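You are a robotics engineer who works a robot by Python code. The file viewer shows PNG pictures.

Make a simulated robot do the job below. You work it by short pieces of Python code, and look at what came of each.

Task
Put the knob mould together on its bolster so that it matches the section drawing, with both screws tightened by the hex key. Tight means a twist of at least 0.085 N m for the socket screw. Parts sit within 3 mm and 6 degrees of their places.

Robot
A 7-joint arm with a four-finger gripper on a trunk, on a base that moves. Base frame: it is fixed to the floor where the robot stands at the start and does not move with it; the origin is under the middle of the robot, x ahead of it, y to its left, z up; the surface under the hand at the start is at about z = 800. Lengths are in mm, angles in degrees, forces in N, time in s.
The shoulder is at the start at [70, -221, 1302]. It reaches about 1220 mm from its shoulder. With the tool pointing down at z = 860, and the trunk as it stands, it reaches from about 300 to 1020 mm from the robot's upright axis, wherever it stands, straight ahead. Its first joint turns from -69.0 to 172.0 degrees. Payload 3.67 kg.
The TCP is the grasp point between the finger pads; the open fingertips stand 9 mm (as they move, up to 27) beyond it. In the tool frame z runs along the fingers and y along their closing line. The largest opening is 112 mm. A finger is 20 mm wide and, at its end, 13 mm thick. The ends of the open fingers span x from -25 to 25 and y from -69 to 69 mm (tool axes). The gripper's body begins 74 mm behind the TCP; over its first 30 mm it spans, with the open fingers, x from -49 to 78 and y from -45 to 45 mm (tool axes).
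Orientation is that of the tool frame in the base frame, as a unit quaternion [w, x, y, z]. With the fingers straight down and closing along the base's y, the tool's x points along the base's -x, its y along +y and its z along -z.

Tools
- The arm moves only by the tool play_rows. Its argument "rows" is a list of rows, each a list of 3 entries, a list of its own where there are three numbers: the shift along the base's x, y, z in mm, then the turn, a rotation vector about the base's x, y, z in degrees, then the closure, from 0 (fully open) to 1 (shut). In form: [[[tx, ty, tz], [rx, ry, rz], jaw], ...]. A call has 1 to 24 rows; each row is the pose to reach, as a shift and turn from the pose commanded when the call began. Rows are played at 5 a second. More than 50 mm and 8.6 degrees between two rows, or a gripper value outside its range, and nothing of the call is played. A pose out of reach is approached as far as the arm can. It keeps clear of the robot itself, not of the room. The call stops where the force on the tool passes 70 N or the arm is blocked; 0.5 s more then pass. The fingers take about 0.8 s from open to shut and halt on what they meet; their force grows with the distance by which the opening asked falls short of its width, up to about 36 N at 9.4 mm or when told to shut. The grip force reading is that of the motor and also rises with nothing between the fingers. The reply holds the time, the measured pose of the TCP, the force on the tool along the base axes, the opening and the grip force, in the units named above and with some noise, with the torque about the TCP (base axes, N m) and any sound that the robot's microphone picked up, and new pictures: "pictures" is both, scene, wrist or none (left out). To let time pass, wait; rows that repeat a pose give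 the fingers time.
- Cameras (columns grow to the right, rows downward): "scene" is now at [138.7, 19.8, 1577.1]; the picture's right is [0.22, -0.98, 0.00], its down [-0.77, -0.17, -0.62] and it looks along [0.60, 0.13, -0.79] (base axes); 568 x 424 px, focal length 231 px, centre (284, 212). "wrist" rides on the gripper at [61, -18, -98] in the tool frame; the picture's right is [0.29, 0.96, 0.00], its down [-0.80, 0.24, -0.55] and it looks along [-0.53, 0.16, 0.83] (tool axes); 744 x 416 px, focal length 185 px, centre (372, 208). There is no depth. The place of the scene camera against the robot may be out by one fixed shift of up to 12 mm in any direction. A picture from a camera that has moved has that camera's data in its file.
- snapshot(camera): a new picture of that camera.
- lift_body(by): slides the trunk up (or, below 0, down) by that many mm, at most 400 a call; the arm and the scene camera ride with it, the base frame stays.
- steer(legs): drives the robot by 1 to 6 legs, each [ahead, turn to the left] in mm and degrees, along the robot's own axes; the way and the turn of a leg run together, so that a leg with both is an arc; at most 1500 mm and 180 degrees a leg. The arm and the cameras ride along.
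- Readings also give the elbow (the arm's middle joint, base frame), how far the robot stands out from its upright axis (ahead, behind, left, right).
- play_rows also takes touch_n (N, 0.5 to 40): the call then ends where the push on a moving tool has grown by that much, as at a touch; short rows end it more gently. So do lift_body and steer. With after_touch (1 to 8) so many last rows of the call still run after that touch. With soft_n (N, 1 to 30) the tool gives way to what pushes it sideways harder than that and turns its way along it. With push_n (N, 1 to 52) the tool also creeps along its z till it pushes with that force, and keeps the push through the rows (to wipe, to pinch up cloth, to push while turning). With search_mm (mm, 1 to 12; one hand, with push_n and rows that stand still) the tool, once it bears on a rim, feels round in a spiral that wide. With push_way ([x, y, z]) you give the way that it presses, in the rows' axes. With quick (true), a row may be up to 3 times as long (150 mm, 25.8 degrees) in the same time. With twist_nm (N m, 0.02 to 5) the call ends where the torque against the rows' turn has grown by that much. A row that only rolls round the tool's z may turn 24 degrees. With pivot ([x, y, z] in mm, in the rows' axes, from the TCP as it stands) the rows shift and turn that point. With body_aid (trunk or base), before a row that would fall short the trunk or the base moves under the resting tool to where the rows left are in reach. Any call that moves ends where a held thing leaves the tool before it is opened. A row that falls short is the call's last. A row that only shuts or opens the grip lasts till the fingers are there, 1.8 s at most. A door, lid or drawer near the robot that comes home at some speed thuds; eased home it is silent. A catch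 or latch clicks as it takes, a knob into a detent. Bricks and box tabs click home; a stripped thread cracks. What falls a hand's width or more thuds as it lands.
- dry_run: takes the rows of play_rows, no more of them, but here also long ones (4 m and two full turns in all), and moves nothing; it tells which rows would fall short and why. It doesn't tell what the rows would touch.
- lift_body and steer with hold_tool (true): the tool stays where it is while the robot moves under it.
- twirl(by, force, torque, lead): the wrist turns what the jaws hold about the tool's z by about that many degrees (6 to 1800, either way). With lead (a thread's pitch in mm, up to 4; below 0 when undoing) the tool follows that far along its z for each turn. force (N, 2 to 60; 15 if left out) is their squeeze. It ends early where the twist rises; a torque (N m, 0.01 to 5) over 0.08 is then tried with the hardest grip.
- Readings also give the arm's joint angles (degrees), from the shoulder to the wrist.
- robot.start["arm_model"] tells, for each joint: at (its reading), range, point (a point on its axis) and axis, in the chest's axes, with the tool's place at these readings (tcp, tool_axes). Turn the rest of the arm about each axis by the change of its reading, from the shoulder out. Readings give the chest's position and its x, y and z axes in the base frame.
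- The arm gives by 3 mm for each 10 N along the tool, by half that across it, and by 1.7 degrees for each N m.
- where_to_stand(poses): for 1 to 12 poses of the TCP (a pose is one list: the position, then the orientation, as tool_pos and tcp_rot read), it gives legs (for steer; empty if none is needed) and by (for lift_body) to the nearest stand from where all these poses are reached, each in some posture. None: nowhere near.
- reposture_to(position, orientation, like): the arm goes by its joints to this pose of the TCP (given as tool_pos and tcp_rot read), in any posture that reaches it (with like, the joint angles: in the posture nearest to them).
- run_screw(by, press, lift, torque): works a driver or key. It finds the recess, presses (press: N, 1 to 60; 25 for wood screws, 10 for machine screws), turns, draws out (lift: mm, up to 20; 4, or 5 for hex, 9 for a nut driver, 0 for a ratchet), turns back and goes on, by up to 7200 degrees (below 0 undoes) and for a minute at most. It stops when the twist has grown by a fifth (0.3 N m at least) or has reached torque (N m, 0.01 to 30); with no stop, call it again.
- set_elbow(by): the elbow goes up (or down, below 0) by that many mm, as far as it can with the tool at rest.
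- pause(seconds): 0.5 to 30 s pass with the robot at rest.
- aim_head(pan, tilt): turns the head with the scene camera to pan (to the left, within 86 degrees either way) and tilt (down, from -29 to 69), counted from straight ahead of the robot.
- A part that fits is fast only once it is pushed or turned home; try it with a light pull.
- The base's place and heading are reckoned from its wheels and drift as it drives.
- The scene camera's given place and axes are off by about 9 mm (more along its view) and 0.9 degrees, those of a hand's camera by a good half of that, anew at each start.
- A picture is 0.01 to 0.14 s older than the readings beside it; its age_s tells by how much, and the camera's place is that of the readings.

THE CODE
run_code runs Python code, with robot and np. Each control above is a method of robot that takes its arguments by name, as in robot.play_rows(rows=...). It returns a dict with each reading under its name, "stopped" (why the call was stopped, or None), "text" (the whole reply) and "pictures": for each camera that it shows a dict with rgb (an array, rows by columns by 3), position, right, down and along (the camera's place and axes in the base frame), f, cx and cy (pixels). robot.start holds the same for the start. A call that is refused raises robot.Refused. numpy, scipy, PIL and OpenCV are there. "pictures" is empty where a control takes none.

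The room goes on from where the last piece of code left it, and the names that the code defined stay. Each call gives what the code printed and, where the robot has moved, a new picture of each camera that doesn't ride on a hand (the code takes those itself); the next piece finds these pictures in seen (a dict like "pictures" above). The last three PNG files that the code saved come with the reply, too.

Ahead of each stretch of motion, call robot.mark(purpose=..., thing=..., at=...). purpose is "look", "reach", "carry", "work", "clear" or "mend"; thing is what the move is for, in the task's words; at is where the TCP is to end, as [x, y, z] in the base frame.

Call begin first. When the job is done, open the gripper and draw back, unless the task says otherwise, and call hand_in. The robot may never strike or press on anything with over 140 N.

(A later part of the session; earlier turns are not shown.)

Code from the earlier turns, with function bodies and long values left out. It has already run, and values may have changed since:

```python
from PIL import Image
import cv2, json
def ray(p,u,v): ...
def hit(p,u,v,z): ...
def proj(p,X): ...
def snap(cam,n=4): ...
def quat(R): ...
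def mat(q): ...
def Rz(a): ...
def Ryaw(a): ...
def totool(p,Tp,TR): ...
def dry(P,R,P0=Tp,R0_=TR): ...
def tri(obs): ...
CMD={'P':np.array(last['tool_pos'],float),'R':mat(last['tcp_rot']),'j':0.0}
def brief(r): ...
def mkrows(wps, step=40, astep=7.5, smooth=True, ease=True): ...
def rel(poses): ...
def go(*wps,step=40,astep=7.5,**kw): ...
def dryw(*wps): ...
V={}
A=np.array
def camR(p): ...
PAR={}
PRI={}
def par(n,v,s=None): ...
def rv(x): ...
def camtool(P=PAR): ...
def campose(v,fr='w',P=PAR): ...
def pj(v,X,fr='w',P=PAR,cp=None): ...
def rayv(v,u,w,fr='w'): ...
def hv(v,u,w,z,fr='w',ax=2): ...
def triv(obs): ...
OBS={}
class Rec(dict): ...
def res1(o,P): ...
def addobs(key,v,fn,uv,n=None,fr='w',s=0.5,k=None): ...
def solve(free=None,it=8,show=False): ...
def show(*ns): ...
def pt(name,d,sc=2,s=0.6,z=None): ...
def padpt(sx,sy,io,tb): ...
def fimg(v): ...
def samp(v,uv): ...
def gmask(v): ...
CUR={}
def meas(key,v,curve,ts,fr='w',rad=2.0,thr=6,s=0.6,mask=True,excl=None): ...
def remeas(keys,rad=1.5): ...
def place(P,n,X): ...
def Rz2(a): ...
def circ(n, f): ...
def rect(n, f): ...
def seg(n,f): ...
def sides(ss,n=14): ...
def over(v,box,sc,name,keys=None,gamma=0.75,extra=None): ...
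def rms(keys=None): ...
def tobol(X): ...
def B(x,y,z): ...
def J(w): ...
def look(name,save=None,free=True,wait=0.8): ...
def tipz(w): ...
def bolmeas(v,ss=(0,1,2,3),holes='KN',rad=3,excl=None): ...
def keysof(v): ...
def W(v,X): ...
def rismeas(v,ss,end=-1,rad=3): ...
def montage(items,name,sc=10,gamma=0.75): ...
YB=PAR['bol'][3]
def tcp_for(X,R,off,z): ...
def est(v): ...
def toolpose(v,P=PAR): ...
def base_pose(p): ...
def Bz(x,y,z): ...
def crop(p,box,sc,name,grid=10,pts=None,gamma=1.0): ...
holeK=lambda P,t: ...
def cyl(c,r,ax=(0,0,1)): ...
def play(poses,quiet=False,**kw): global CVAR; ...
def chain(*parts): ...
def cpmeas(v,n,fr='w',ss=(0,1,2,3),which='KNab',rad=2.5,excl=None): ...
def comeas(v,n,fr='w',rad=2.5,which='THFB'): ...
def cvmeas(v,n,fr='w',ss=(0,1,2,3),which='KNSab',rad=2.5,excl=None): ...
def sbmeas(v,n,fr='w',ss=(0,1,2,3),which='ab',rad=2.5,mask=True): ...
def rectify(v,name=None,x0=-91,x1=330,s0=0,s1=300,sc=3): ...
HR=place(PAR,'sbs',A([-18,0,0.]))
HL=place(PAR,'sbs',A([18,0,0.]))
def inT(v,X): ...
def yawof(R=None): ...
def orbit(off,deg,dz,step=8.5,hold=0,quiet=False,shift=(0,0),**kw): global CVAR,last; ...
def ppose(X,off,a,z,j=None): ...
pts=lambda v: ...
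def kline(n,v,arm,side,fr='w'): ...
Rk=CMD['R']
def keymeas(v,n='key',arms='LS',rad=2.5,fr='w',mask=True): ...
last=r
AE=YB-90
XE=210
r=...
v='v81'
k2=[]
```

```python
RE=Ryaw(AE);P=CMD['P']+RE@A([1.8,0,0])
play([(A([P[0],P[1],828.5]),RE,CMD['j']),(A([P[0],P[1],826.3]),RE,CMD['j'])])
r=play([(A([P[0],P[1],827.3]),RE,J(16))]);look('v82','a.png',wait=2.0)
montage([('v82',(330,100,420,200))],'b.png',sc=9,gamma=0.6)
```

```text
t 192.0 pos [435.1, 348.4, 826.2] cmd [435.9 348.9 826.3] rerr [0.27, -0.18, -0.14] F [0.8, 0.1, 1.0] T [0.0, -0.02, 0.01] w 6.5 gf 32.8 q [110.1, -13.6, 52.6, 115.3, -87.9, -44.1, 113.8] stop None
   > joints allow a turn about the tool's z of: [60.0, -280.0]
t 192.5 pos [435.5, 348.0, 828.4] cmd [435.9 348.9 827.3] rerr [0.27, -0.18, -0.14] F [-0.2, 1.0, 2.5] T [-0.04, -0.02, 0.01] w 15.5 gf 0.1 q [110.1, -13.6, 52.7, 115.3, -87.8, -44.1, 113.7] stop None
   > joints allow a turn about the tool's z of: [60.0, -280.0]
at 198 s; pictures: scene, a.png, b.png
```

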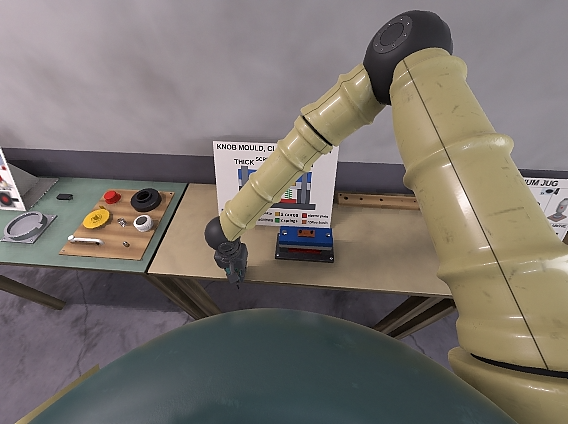

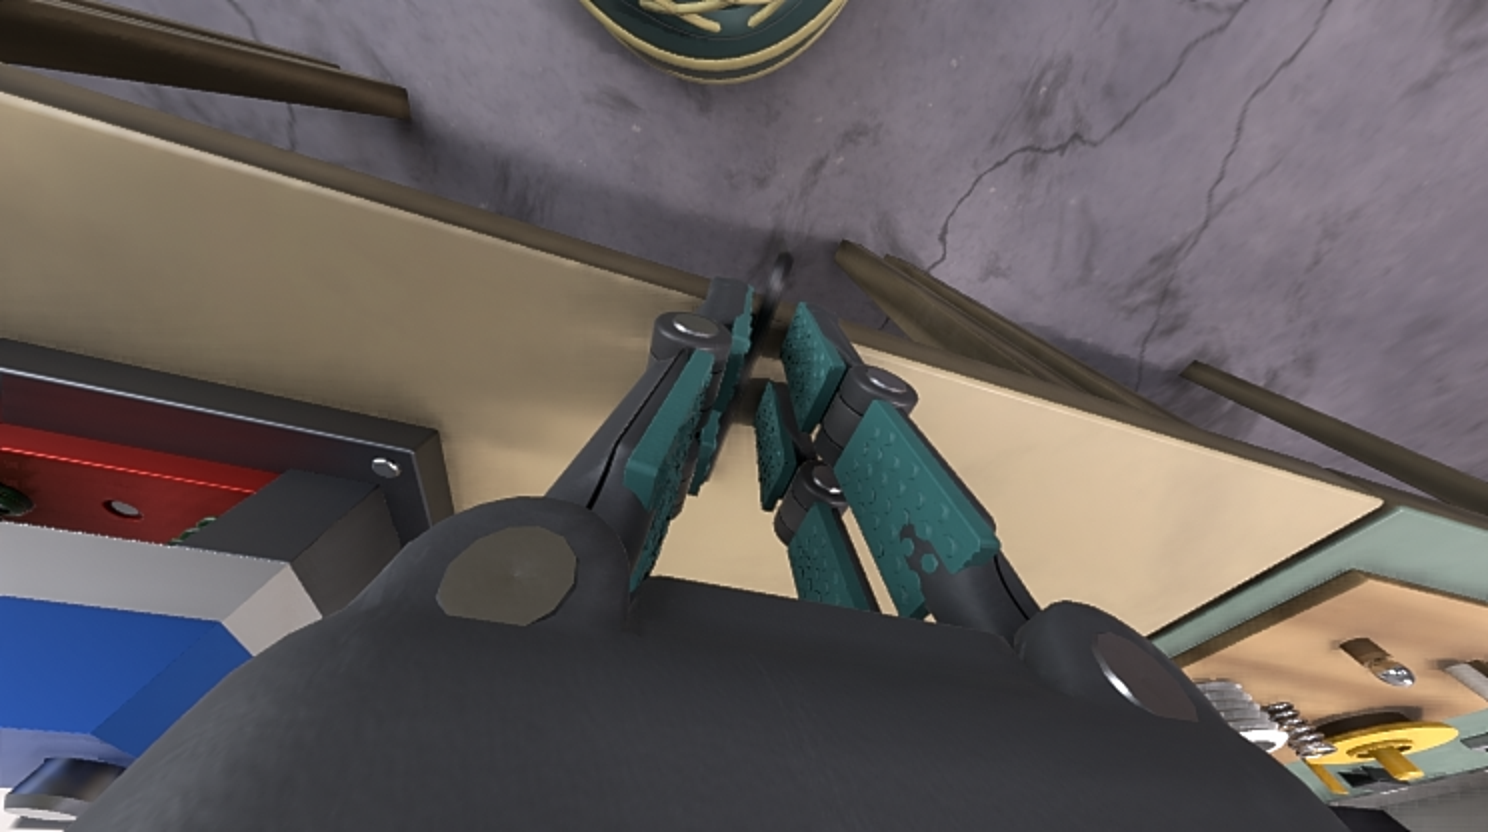

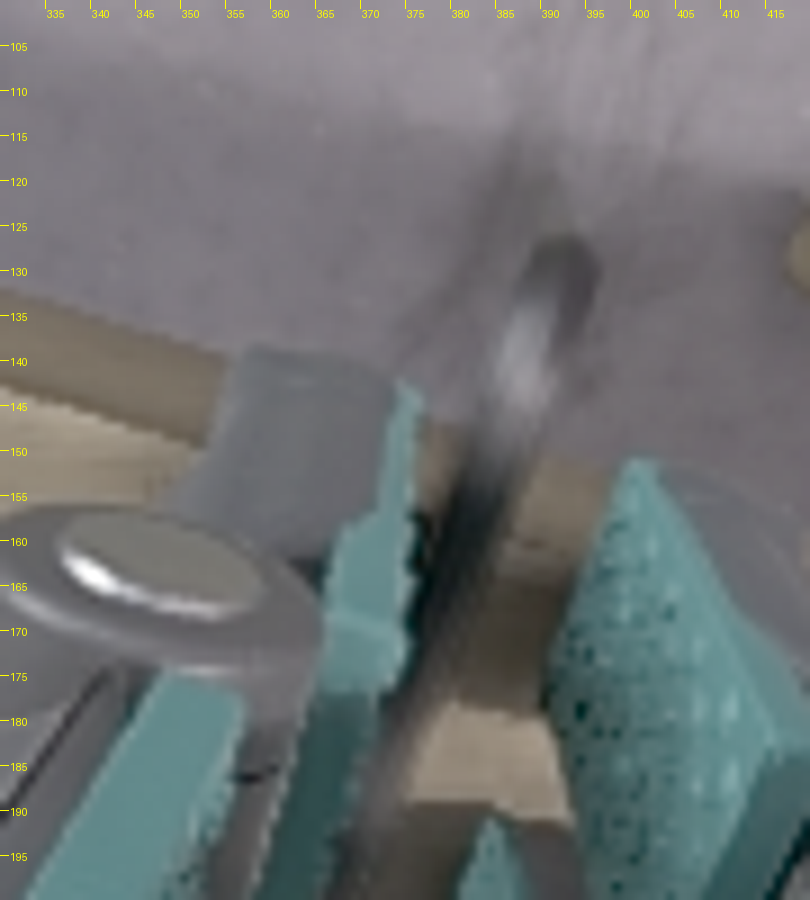

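```python
its=[]
for i in range(4):
    p=snap('wrist',1);V['t%d'%i]=p;its.append(('t%d'%i,(360,105,415,200)))
montage(its,'b.png',sc=8,gamma=0.6)
for i in range(4): V.pop('t%d'%i)
```

```text
at 201 s; pictures: b.png
```

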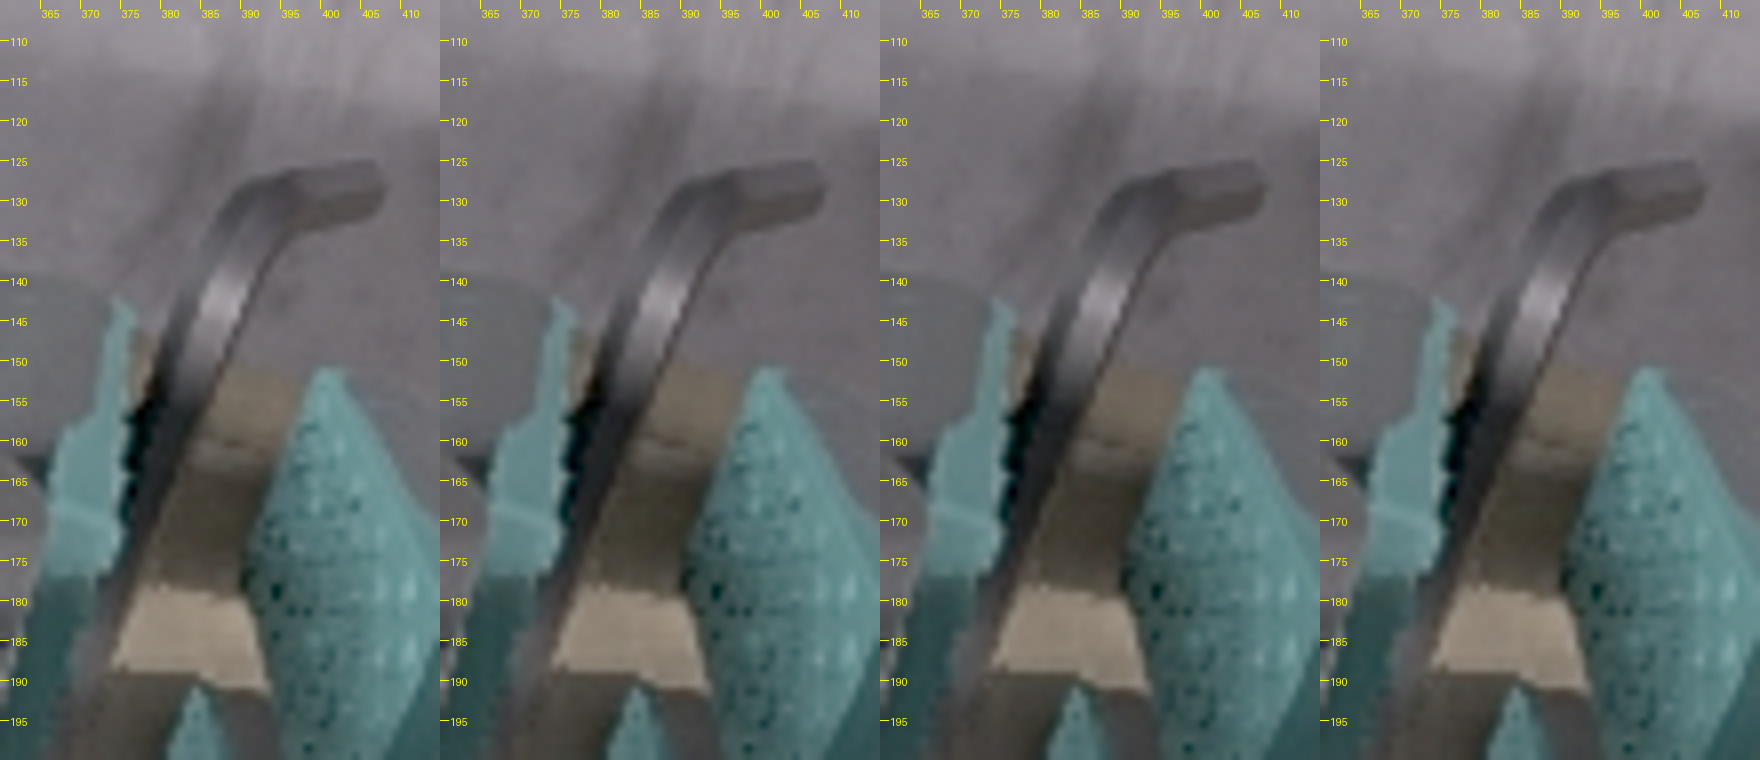

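```python
def look1(name,save=None,free=True):
    p=snap('wrist',1); p['cmd']=dict(CMD); p['tp']=np.array(last['tool_pos']); p['tr']=mat(last['tcp_rot']); p['w']=last['grip_width']; p['free']=free; V[name]=p
    if save: Image.fromarray(p['rgb']).resize((1488,832),Image.BICUBIC).save(save)
    return p
RG=Ryaw(AE+180);G=Bz(XE-2.7,156.0,811.2)
robot.mark(purpose='reach',thing='hex key',at=G.tolist())
r=play(chain(([(CMD['P']+[0,0,5],None,J(24)),(CMD['P']+[0,0,14],None,J(30))],dict(step=8,ease=False)),([(G+[0,0,30],Ryaw(AE+90),J(36)),(G+[0,0,29],RG,None)],dict(astep=15))),quick=True)
look1('v83','a.png')
v='v83'
pts=list(pj(v,[Bz(XE-2.7,y,802) for y in np.arange(57,148,10.)]))+list(pj(v,[Bz(x,129,799.3) for x in np.arange(170,250,8.)]))
montage([(v,(330,0,470,200),pts)],'b.png',sc=6,gamma=0.6)
```

```text
t 204.2 pos [397.5, 330.0, 839.8] cmd [397.6 329.8 840.1] rerr [-0.25, 0.07, -0.14] F [-0.3, 0.0, 0.2] T [-0.03, 0.05, 0.0] w 33.9 gf 0.1 q [110.8, -14.2, 54.7, 119.7, -89.9, -45.5, -60.5] stop None
   > joints allow a turn about the tool's z of: [230.0, -110.0]
at 205 s; pictures: scene, a.png, b.png
```

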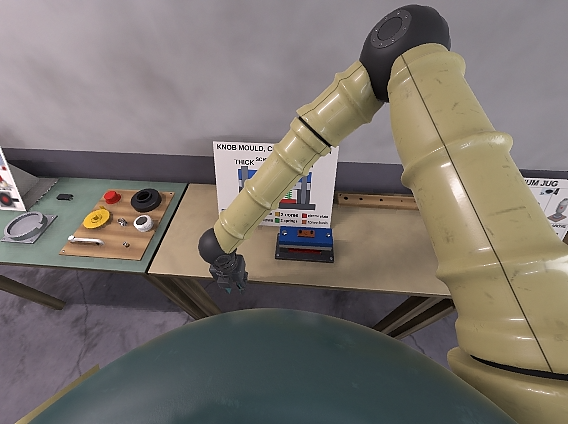

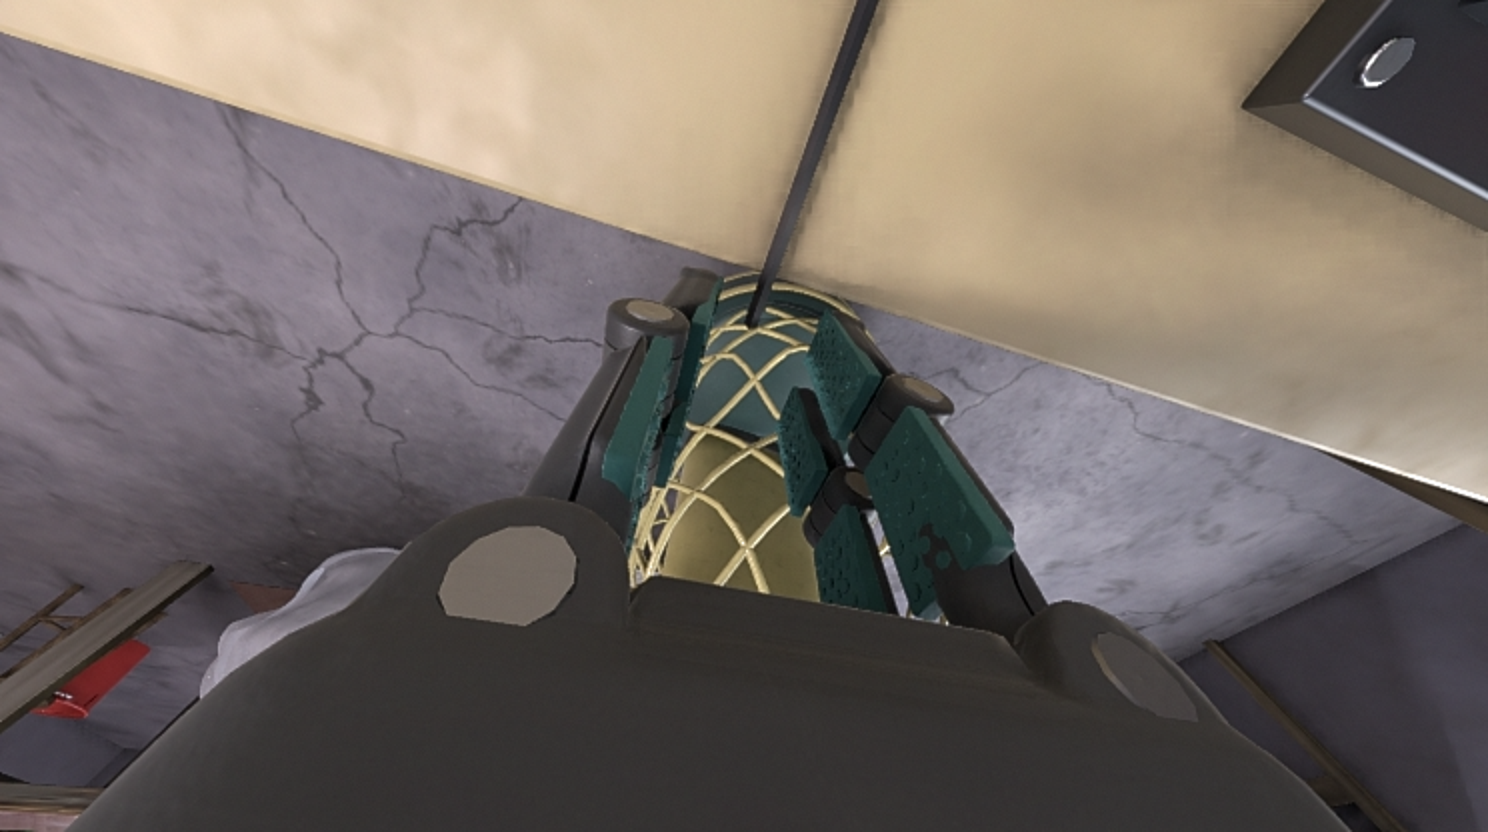

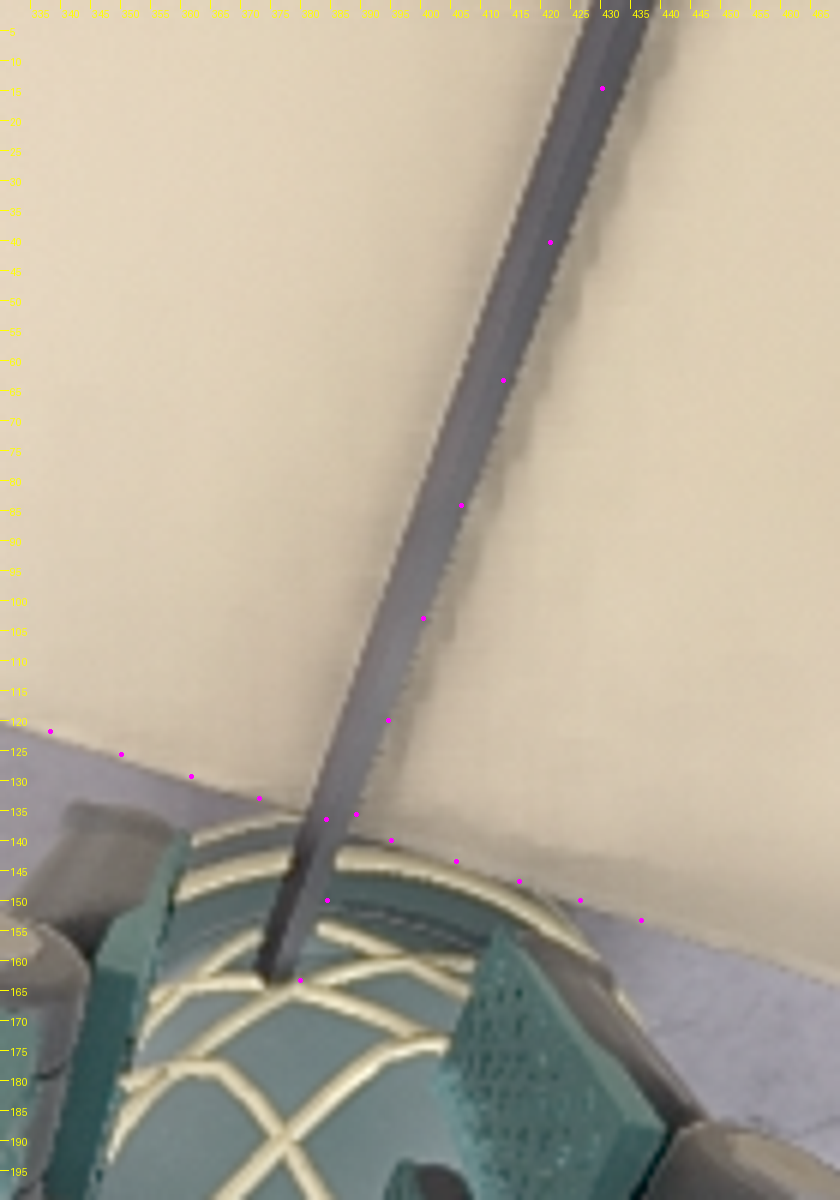

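```python
def linefit(v,z,fr='t',rows=range(10,125,6),guess=None):
    I=fimg(v).mean(2);out=[]
    for w in rows:
        u0=int(guess(w));us=np.arange(u0-12,u0+13);g=np.diff(I[w,us]);a=g.argmin();b=g.argmax()
        def sub(k,s):
            ii=np.arange(max(k-1,0),min(k+2,len(g)));ww=np.maximum(s*g[ii],0);return us[0]+1+ww@ii/ww.sum()
        ua,ub=sub(a,-1),sub(b,1)
        out.append([*((hv(v,ua,w+.5,z,fr)+hv(v,ub,w+.5,z,fr))/2),ub-ua])
    return A(out)
v='v83';z=toolpose(v)[0][2]-802.1
L=linefit(v,z,guess=lambda w:433-w*0.355);c=np.polyfit(L[:,0],L[:,1],1);print(c,np.degrees(np.arctan(c[0])),np.round(L[:,1]-np.polyval(c,L[:,0]),2).tolist())
x0=hv(v,375.5,163.7,z,'t')[0]+0.7;print('short arm x',x0,'edge x',hv(v,340,123.5,z+2.8,'t')[0],hv(v,450,156.5,z+2.8,'t')[0])
da=-np.degrees(np.arctan(c[0]))
RG2=Ryaw(AE+180+da);KC=CMD['P']+RG@A([x0,np.polyval(c,x0),0])
print(da,tobol(KC))
```

```text
[ 0.  -1.5] 0.3124622031112763 [0.36, 0.34, 0.22, 0.17, 0.04, 0.07, -0.12, -0.16, -0.28, -0.24, -0.38, -0.39, -0.58, -0.63, 0.81, -0.85, 0.79, 0.52, -0.0, 0.32]
short arm x 8.722715847297902 edge x 26.495281069043415 27.9506295459138
-0.3124622031112763 [208.8 147.3  41. ]
at 205 s; pictures: none, as the robot has not moved
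```

```python
c=np.polyfit(L[:14,0],L[:14,1],1);print(np.degrees(np.arctan(c[0])),np.polyval(c,[9,20,42]))
G=CMD['P']+RG@A([-0.3,np.polyval(c,22),0]);G[2]=811.2
r=go(([G[0],G[1],834],None,J(24)),(G,None,None),step=5,touch_n=4)
look('v84',wait=0.3)
montage([('v84',(340,60,450,220))],'b.png',sc=7,gamma=0.6)
```

```text
1.9852395499107214 [-3.5 -3.1 -2.3]
t 210.4 pos [395.9, 331.9, 810.2] cmd [396.1 332.4 811.2] rerr [-0.25, 0.07, -0.25] F [-0.2, 0.9, 0.2] T [-0.03, -0.05, 0.0] w 24.3 gf 0.0 q [105.5, -13.7, 54.2, 118.1, -94.3, -48.4, -59.2] stop None
   > joints allow a turn about the tool's z of: [260.0, -110.0]
at 214 s; pictures: scene, b.png
```

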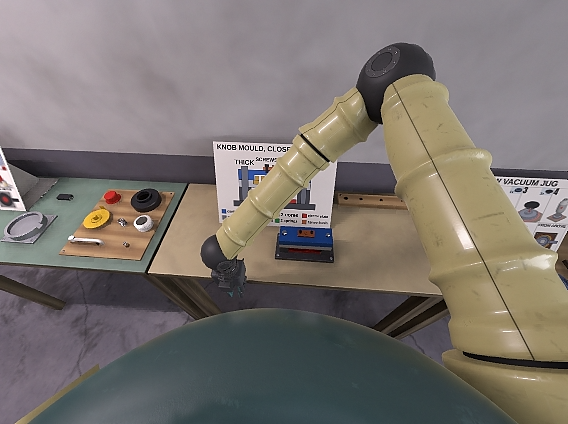

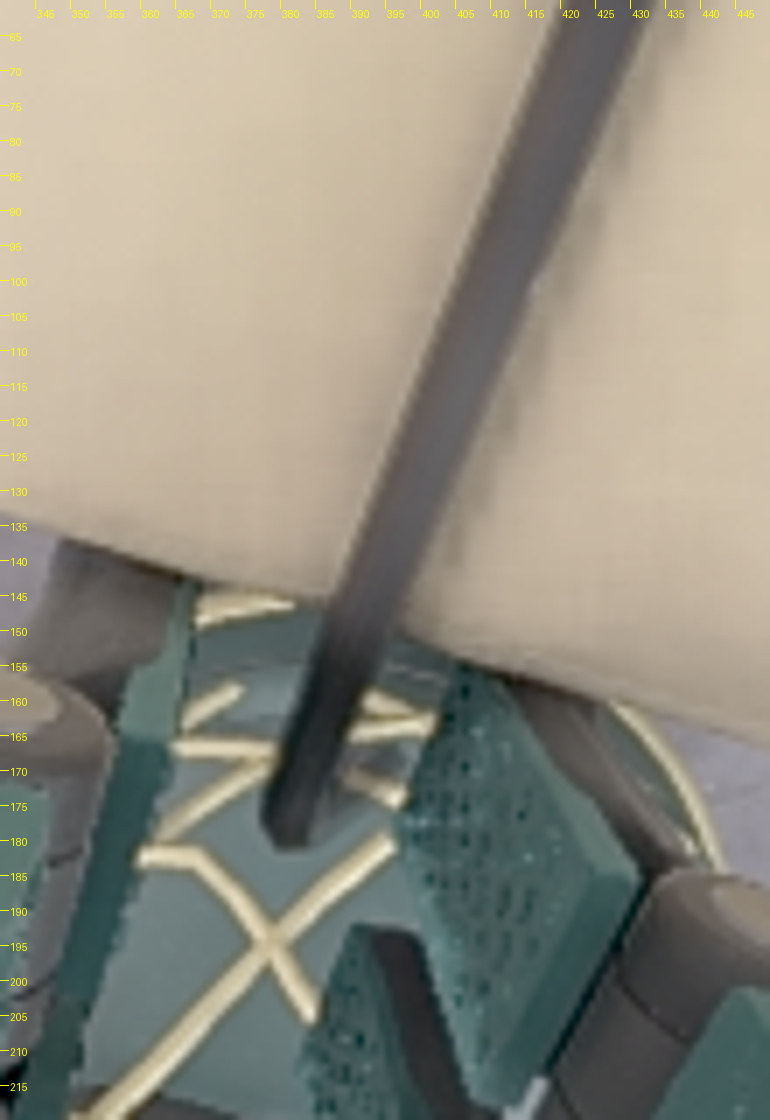

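```python
x0=hv('v84',381,181.3,9,'t');print('bend silhouette',x0)
P=CMD['P'].copy()
r=play([(P,RG,J(12)),(P+[0,0,-0.6],RG,1.0)]);look('v85',free=False)
montage([('v85',(340,60,450,220))],'b.png',sc=7,gamma=0.6)
```

```text
bend silhouette [ 8.5 -0.2  9. ]
t 217.2 pos [396.3, 331.9, 810.0] cmd [396.1 332.4 810.6] rerr [-0.25, 0.07, -0.25] F [0.0, 0.6, -0.5] T [0.01, 0.0, 0.03] w 5.1 gf 34.4 q [105.5, -13.7, 54.1, 118.0, -94.3, -48.4, -59.2] stop None
   > joints allow a turn about the tool's z of: [260.0, -110.0]
at 217 s; pictures: scene, b.png
```

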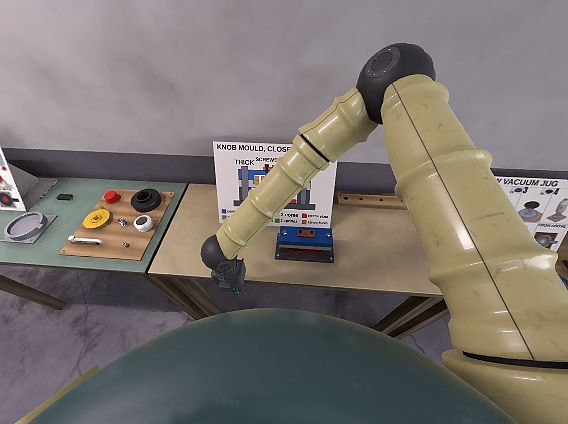

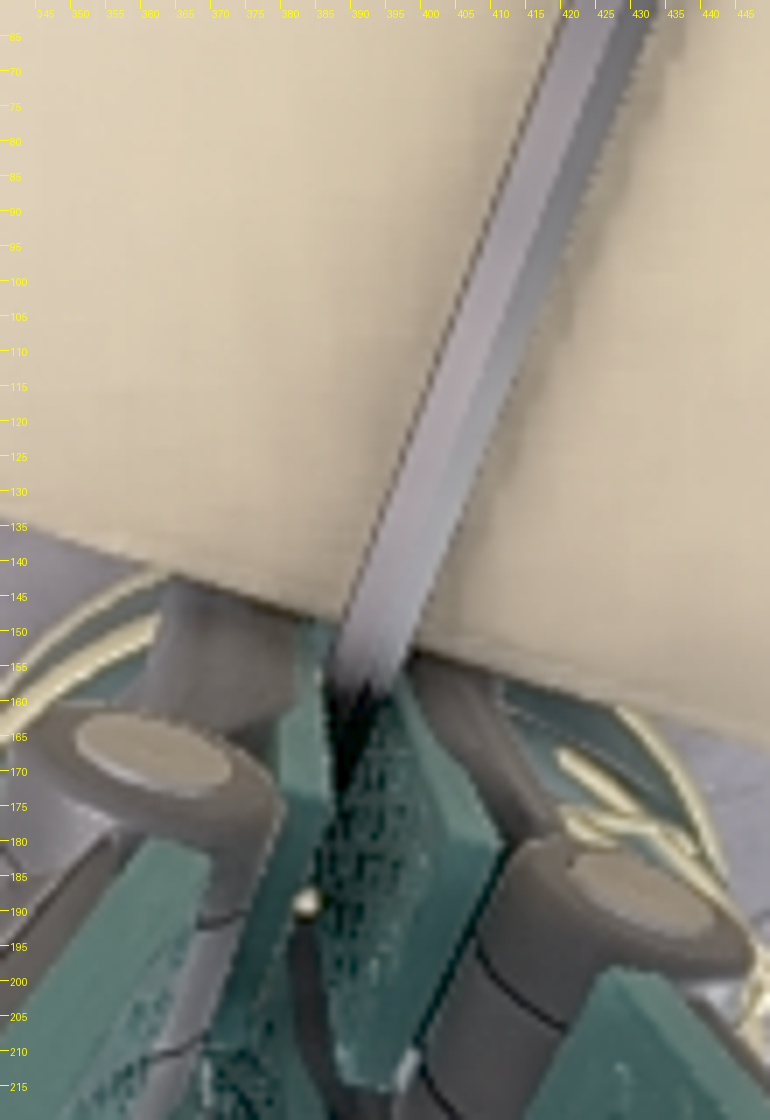

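```python
def topview(v,C,half=7,sc=20):
    xs=np.linspace(-half,half,2*half*sc);X,Y=np.meshgrid(xs,-xs)
    uv=pj(v,np.stack([C[0]+X,C[1]+Y,C[2]+0*X],-1))
    im=cv2.remap(V[v]['rgb'].astype(np.float32),(uv[...,0]-.5).astype(np.float32),(uv[...,1]-.5).astype(np.float32),cv2.INTER_CUBIC).clip(0,255)
    im=(255*(im/255)**0.45).astype(np.uint8);cv2.circle(im,(half*sc,half*sc),5*sc,(255,0,255),1);cv2.putText(im,v,(4,14),0,0.5,(255,255,0))
    return im
row1=[topview(v,PAR['sc1']) for v in('v54','v59','v45','v44')]+[topview('v65',HR+[0,0,11.3]),topview('v73',HR+[0,0,11.3])]
row2=[topview(v,PAR['sc2']) for v in('v59','v66','v45','v44')]+[topview(v,HL+[0,0,11.3]) for v in('v72','v73')]
Image.fromarray(np.vstack([np.hstack(row1),np.hstack(row2)])).save('b.png')
# bend radius from the picture of the flat key
q=(hv('v74',387.3,125.0,801.8)-PAR['key'][:3])@Rz2(PAR['key'][3]);print(q)
def bendc(P,t):
    R=P['kR'][0];a=np.radians(t);return place(P,'key',np.stack([R-(R+2.89)*np.cos(a),-R+(R+2.89)*np.sin(a),0*a],1))
par('kR',[8],3);meas(('kb','v74'),'v74',bendc,np.arange(15,80,8.),rad=2,thr=20,mask=False);solve(['kR']);show('kR')
```

```text
[-1.4 -2.6  0. ]
kR [8.39] +- [0.42]
at 217 s; pictures: b.png
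```

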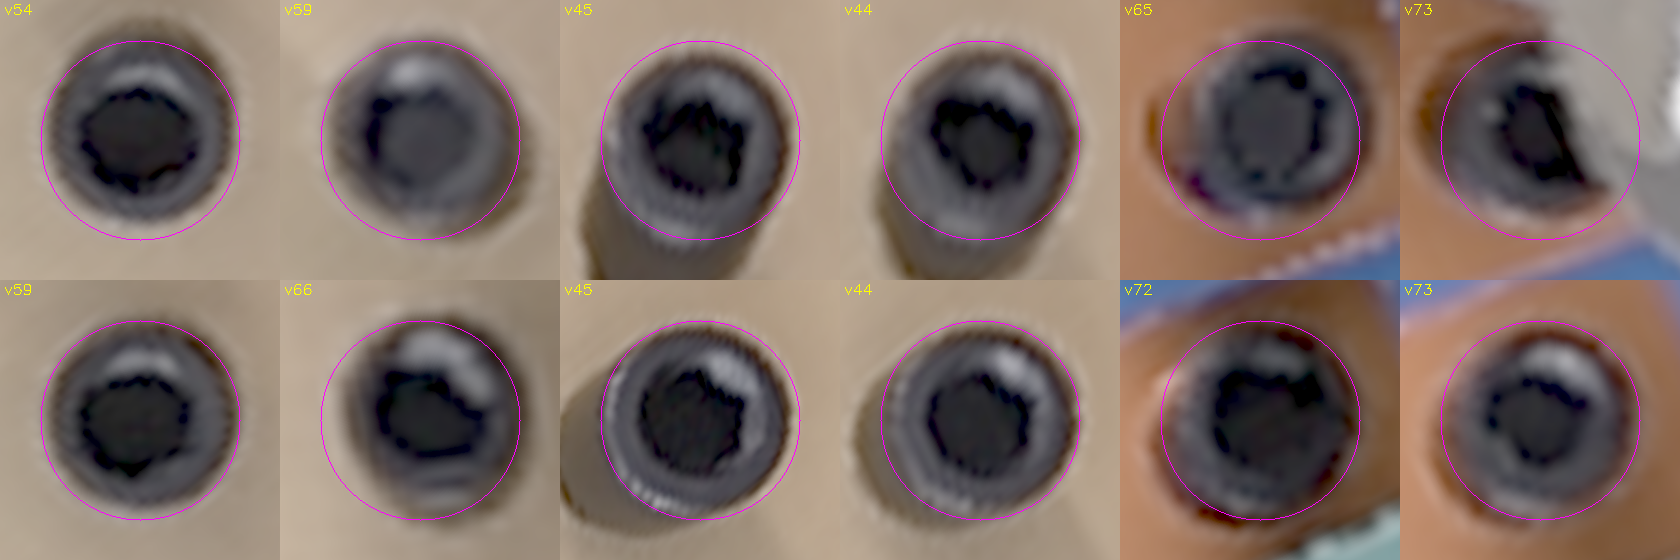

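```python
KO=A([8.9,0,0]);A0=253
SL=HL+[0.1,0.1,0]
T=tcp_for(SL,Ryaw(A0),KO,955)
robot.mark(purpose='carry',thing='hex key',at=T.tolist())
P=CMD['P'].copy()
r=play(chain(([(P+RG@A([-1,0,0])+[0,0,40],None,None)],dict(step=20,ease=False)),([(Bz(195,140,885),None,None),(Bz(110,70,958),Ryaw(232),None),(T+[-6,4,10],Ryaw(A0),None),(T,None,None)],dict(astep=8.4))));look('v86','a.png')
def keyexcl(v):
    a,b=pj(v,[[20,0,8.2],[82,0,8.2]],'t');d=(b-a)/np.linalg.norm(b-a)
    return lambda uv:(abs((uv-a)@A([-d[1],d[0]]))<11)&((uv-a)@d>-5)
def locate(v,quiet=False):
    ks=cvmeas(v,'cvs',which='',rad=3,excl=keyexcl(v));solve(['@'+v]);remeas(ks,1.3);solve(['@'+v])
    if not quiet: est(v);rms(ks)
def keypose(v):
    par('kH',[8.9,0,8.2,0,0,0],[.001,.001,3,.001,.001,5]);ks=[]
    for sd in(1,-1):
        k=('kH%d'%sd,v);meas(k,v,seg('kH',lambda P,sd=sd:([20,sd*2.5,-sd*1.44],[68,sd*2.5,-sd*1.44])),np.linspace(0,1,30),'t',rad=2,thr=15,mask=False);ks.append(k)
    solve(['kH']);o=np.round(PAR['kH'][[2,5]],2).tolist();n=sum(len(OBS[k]['r']) for k in ks if k in OBS)
    for k in ks: OBS.pop(k,None);CUR.pop(k,None)
    return o,n
locate('v86');print('screw in tool',inT('v86',SL+[0,0,11.3]));print(keypose('v85'),keypose('v86'))
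```

```text
t 220.1 pos [612.3, 207.5, 955.3] cmd [612.9 207.8 955.1] rerr [-0.12, -0.23, 0.33] F [0.5, 1.1, -0.3] T [-0.04, -0.02, 0.01] w 5.1 gf 33.5 q [114.3, 18.3, 57.0, 122.5, -82.0, -57.6, -142.8] stop None
   > joints allow a turn about the tool's z of: [340.0, -30.0]
v86 tp [-0.6 -0.3  0.2] [-0.12, -0.23, 0.33] cam [-0.7 -0.   0.3] [0.01, -0.18, 0.24] fit [ 0.4  0.4 -0. ] [-0.0, -0.15, 0.01]
{('cvsR', 'v86'): (23, 0.01, 0.22)}
screw in tool [ 8.5 -0.2 45.5]
([7.54, 2.32], 53) ([8.4, 2.56], 54)
at 220 s; pictures: scene, a.png
```

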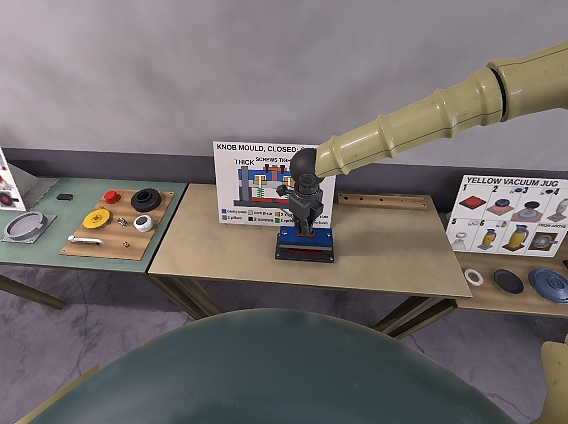

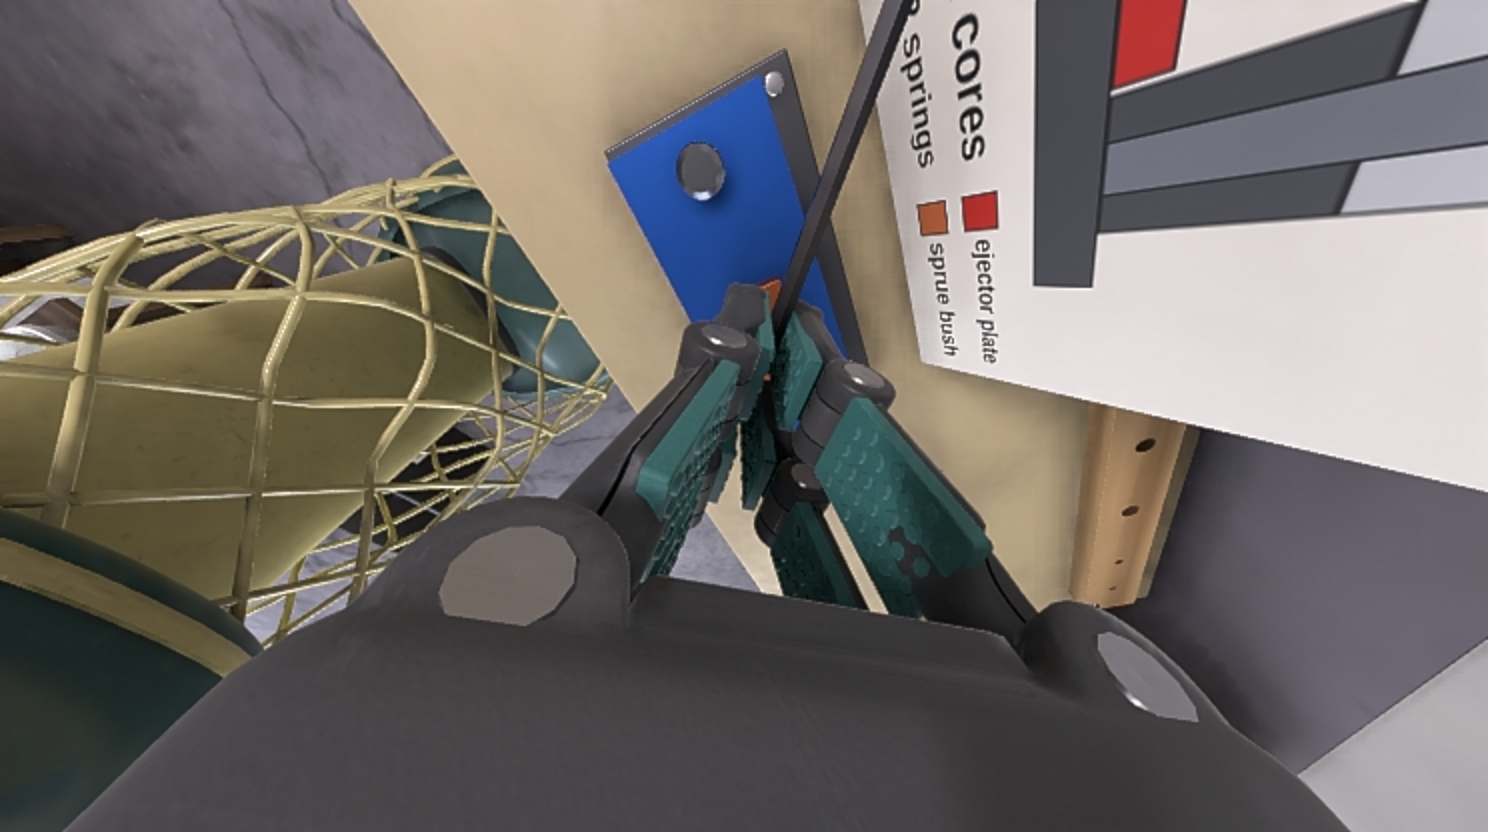

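```python
robot.mark(purpose='work',thing='screw',at=(T-[0,0,9]).tolist())
P=CMD['P']+CMD['R']@A([-0.35,-0.2,0])
r=go(([P[0],P[1],953],None,None),([P[0],P[1],941],None,None),step=1.5,touch_n=4);look('v87',free=False)
locate('v87');print('screw in tool',inT('v87',SL+[0,0,11.3]),keypose('v87'))
S=snap('scene',6);crop(S,(285,205,325,255),20,'c.png',gamma=0.6)
```

```text
t 221.8 pos [611.9, 207.4, 951.0] cmd [612.6 207.5 951. ] rerr [0.2, -0.28, 0.17] F [0.6, 0.3, 1.1] T [0.0, 0.02, 0.01] w 5.1 gf 34.2 q [114.1, 18.2, 56.6, 122.6, -82.5, -57.1, -142.5] stop stopped in row 6: the force on the tool changed by as much as was asked; the commanded pose now lies on the row's line, as far along as the tool got
   > joints allow a turn about the tool's z of: [350.0, -30.0]
   > stopped in row 6: the force on the tool changed by as much as was asked; the commanded pose now lies on the row's line, as far along as the tool got
v87 tp [-0.7 -0.1  0. ] [0.2, -0.28, 0.17] cam [-0.6 -1.8 -0.2] [0.03, -0.11, 0.21] fit [ 0.4 -0.9 -0.4] [0.07, -0.22, 0.0]
{('cvsR', 'v87'): (24, -0.05, 0.21)}
screw in tool [10.  -0.5 41. ] ([8.46, 2.35], 55)
at 222 s; pictures: scene, c.png
```

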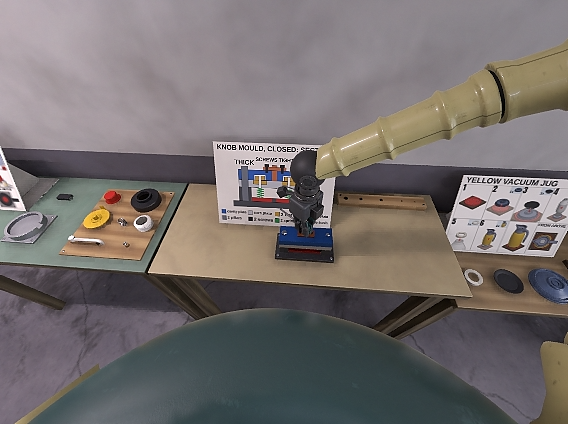

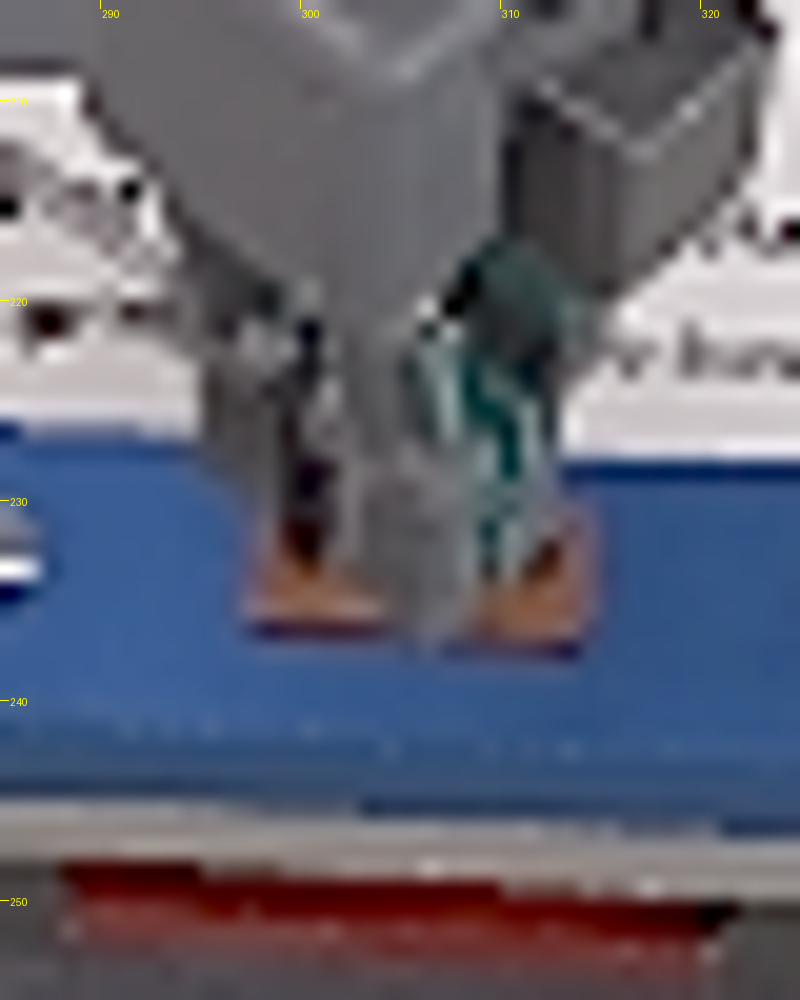

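```python
# thick and thin pillar tops as extra marks
par('ptK',[*B(70,0,0)[:2],899,0],[1,1,2,.01]);par('ptN',[*B(-70,0,0)[:2],899,0],[1,1,2,.01])
def pilmeas(v,rad=2,excl=None):
    ks=[]
    for n,r_ in(('ptK',5.97),('ptN',3.97)):
        meas((n,v),v,circ(n,lambda P,r_=r_:(0,0,0,r_)),np.arange(0,360,12.),rad=rad,thr=8,excl=excl);ks.append((n,v))
    return ks
def bluemeas(v,rad=3,excl=None):
    I=fimg(v);V[v]['fi']=np.repeat((I[...,2]-I[...,0])[...,None],3,2)
    meas(('cvsR',v),v,rect('cvs',lambda P:(0,0,0,P['cvD'][0]+P['blb'][0],P['cvD'][1]+P['blb'][0])),sides((0,1,2,3),24),rad=rad,thr=25,excl=excl,s=0.8)
    V[v]['fi']=I
par('blb',[0],1)
vs=['v56','v57','v58','v61','v62','v65','v68','v69','v71','v72','v73']
for v in vs: pilmeas(v,1.5);bluemeas(v,2)
solve(['ptK','ptN','blb'])
for v in vs: pilmeas(v,1.0)
solve(['ptK','ptN','blb']+['@'+v for v in vs]);show('ptK','ptN','blb')
def locate(v,quiet=False):
    ex=keyexcl(v);toolpose(v)
    if not V[v]['free']: PRI['@'+v][1][:3]=1.0
    bluemeas(v,3,ex);solve(['@'+v]);bluemeas(v,1.8,ex);ks=[('cvsR',v)]+pilmeas(v,1.0,ex);solve(['@'+v])
    if not quiet: est(v);rms(ks)
for v in('v86','v87'): locate(v);print(inT(v,SL+[0,0,11.3]))
over('v87',(295,15,440,190),6,'b.png')
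```

```text
ptK [595.35, 263.91, 899.15, -0.0] +- [0.07, 0.09, 0.16, 0.01]
ptN [649.87, 136.05, 900.11, -0.0] +- [0.07, 0.09, 0.2, 0.01]
blb [0.06] +- [0.05]
v86 tp [-0.6 -0.3  0.2] [-0.12, -0.23, 0.33] cam [-0.7 -0.   0.3] [0.01, -0.18, 0.24] fit [0.3 0.4 0. ] [0.01, -0.15, 0.04]
{('cvsR', 'v86'): (39, -0.04, 0.24), ('ptK', 'v86'): (18, 0.01, 0.16)}
[ 8.5 -0.1 45.5]
v87 tp [-0.7 -0.1  0. ] [0.2, -0.28, 0.17] cam [-0.6 -1.8 -0.2] [0.03, -0.11, 0.21] fit [ 0.4 -0.8 -0.4] [0.09, -0.18, 0.05]
{('cvsR', 'v87'): (38, -0.02, 0.23), ('ptK', 'v87'): (15, 0.03, 0.17)}
[ 9.9 -0.4 41. ]
at 222 s; pictures: b.png
```

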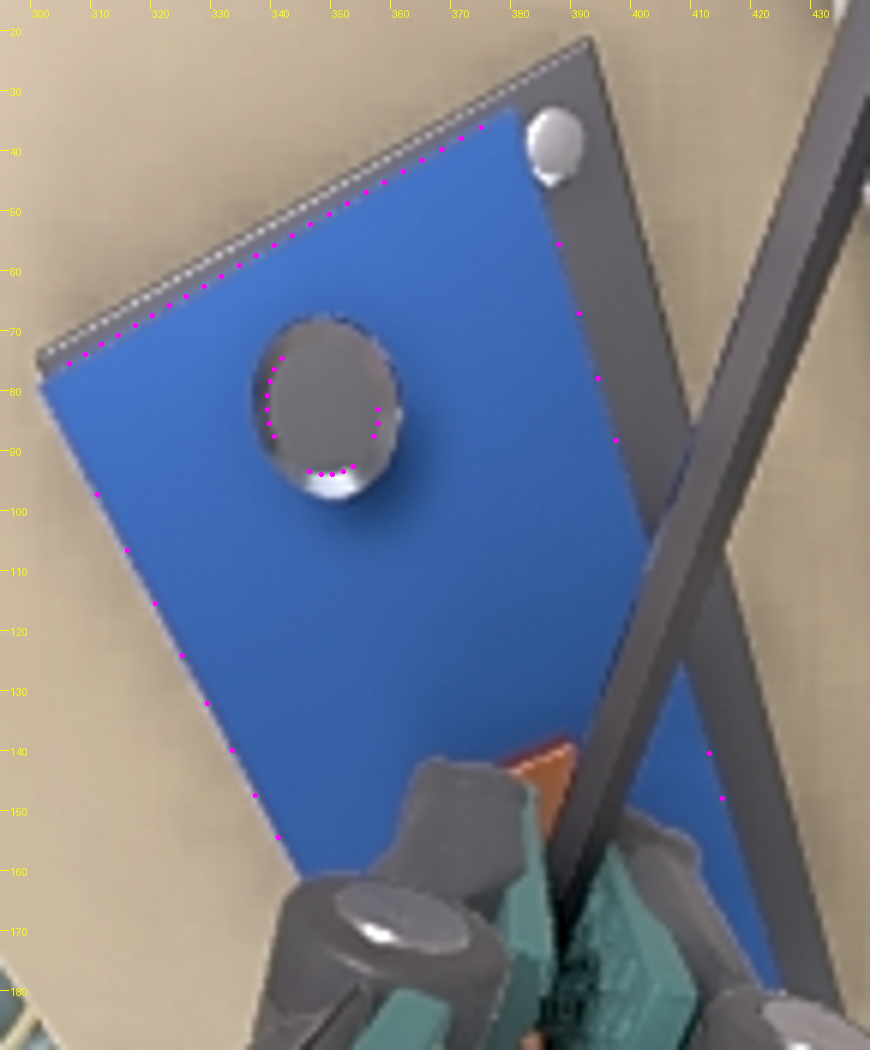

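```python
def status(name,S,z=909.6):
    look(name,free=False,wait=0.4);locate(name,True);x=inT(name,[S[0],S[1],z]);print(name,'screw in tool',np.round(x,2).tolist(),'z',round(toolpose(name)[0][2],2),'fit-cmd',toolpose(name)[0]-CMD['P'],keypose(name));return x
P0=CMD['P'].copy();P=P0+CMD['R']@A([0.9,-0.3,0]);R=CMD['R']
r=play([(A([P[0],P[1],952]),R,1.0),(A([P[0],P[1],950.5]),R,1.0),(A([P[0],P[1],949.0]),R,1.0)])
x=status('v88',SL)
```

```text
t 222.7 pos [612.2, 209.2, 949.2] cmd [612.6 208.4 949. ] rerr [0.27, -0.37, 0.17] F [-1.0, 1.0, 3.0] T [0.0, 0.02, 0.02] w 5.1 gf 34.4 q [114.0, 18.0, 56.5, 122.5, -82.7, -56.9, -142.4] stop None
   > joints allow a turn about the tool's z of: [350.0, -30.0]
v88 screw in tool [8.17, 0.09, 39.57] z 949.13 fit-cmd [ 0.4 -0.   0.1] ([8.3, 2.07], 51)
at 223 s; pictures: scene
```

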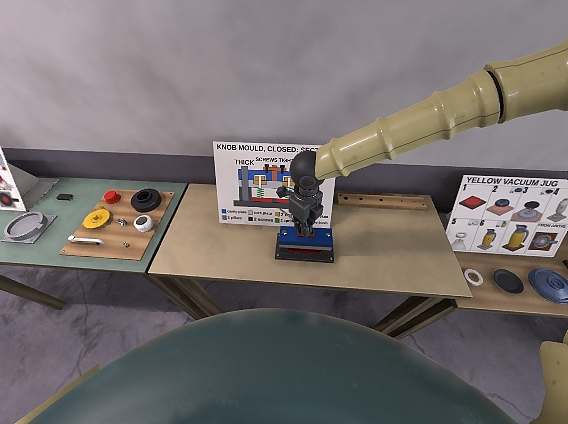

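```python
KO=A([8.5,0,0]);AX=CMD['P']+CMD['R']@KO;print(AX-SL)
def kp(a,z,X=None): return (tcp_for(AX if X is None else X,Ryaw(a),KO,z),Ryaw(a),1.0)
def stq(r):
    F=A(r.get('mean force',r['wrist_force']),float);d=CMD['R']@KO/1000
    return round(float(r['torque'][2]-(d[0]*F[1]-d[1]*F[0])),3)
def rep(r): print('t',r['time'],'a %.1f z %.2f'%(yawof(),CMD['P'][2]),'meas z',r['tool_pos'][2],'F',r.get('mean force',r['wrist_force']),'T',r['torque'],'screw Tq',stq(r),'w',r['grip_width'],'j7',r['joint angles'][6],r['stopped'] or '',[l for l in r['text'].split('\n') if 'sound' in l or 'reach' in l or 'heard' in l])
a=253
for i in range(5):
    r=play([kp(a-7,947.8),kp(a-14,947.8)],quiet=True);a-=14;rep(r)
    if r['wrist_force'][2]<2.0: break
x=status('v89',SL)
```

```text
[-0.6  0.2 50.7]
t 223.6 a 239.0 z 947.80 meas z 947.1 F [-0.3, 2.2, -1.0] T [0.07, 0.01, 0.01] screw Tq -0.002 w 5.1 j7 -128.1  []
v89 screw in tool [8.45, -0.16, 37.95] z 947.51 fit-cmd [ 0.6 -0.4 -0.3] ([7.55, 1.06], 52)
at 224 s; pictures: scene
```

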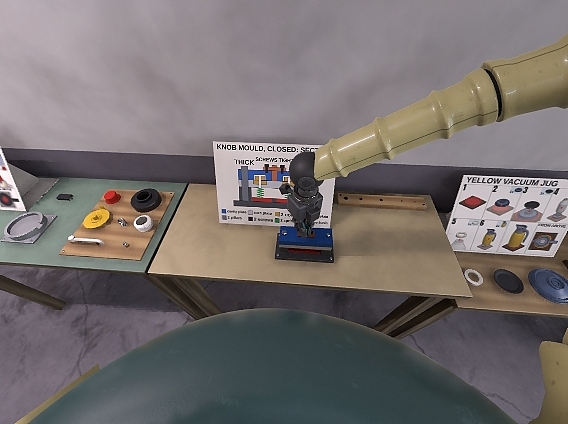

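```python
AX=AX+[0,0.25,0]
r=play([kp(a-8,946.8),kp(a-16,945.6)],quiet=True);a-=16;rep(r)
if r['wrist_force'][2]<2.5:
    r=play([kp(a-8,945),kp(a-16,944.4)],quiet=True);a-=16;rep(r)
x=status('v90',SL)
```

```text
t 224.3 a 223.0 z 945.60 meas z 946.8 F [-0.1, 1.0, 3.8] T [0.05, -0.01, 0.02] screw Tq 0.013 w 5.1 j7 -111.3  []
v90 screw in tool [8.21, 0.08, 36.98] z 946.53 fit-cmd [ 0.5 -0.3  0.9] ([6.97, 0.35], 55)
at 224 s; pictures: scene
```

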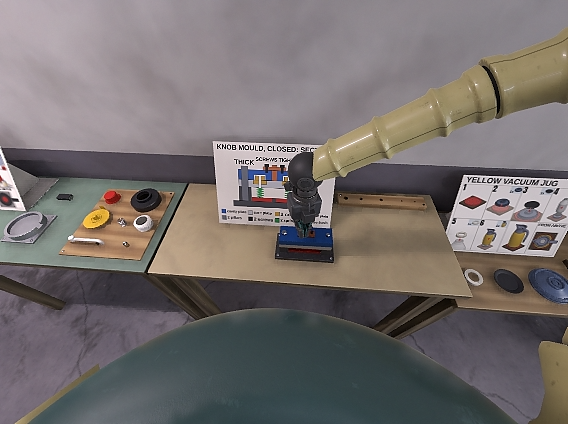

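```python
def stroke(a1,z1,step=15,twist=0.2,hold=0):
    global a
    z0=CMD['P'][2];n=int(np.ceil(abs(a1-a)/step-1e-6))
    ps=[kp(x,z) for x,z in zip(np.linspace(a,a1,n+1)[1:],np.linspace(z0,z1,n+1)[1:])];ps+=[ps[-1]]*hold
    kw=dict(twist_nm=twist) if twist else {}
    if step>8.5: kw['quick']=True
    r=play(ps,quiet=True,**kw);a=yawof();rep(r);return r
r=stroke(88,945.5);x=status('v91',SL)
if not r['stopped']: r=stroke(-47,945.1);x=status('v92',SL)
```

```text
t 226.4 a 88.0 z 945.50 meas z 947.0 F [2.1, -0.5, 6.8] T [-0.09, -0.04, 0.04] screw Tq 0.022 w 5.1 j7 18.3  []
v91 screw in tool [8.53, -0.3, 36.57] z 946.17 fit-cmd [ 0.3 -0.4  0.7] ([8.19, 0.7], 59)
t 228.6 a -47.0 z 945.10 meas z 944.8 F [-0.5, 1.6, 5.9] T [0.08, 0.06, 0.03] screw Tq 0.036 w 5.1 j7 126.7  []
v92 screw in tool [8.36, -0.11, 36.49] z 946.07 fit-cmd [ 0.4 -0.6  1. ] ([7.75, -0.73], 60)
at 229 s; pictures: scene
```

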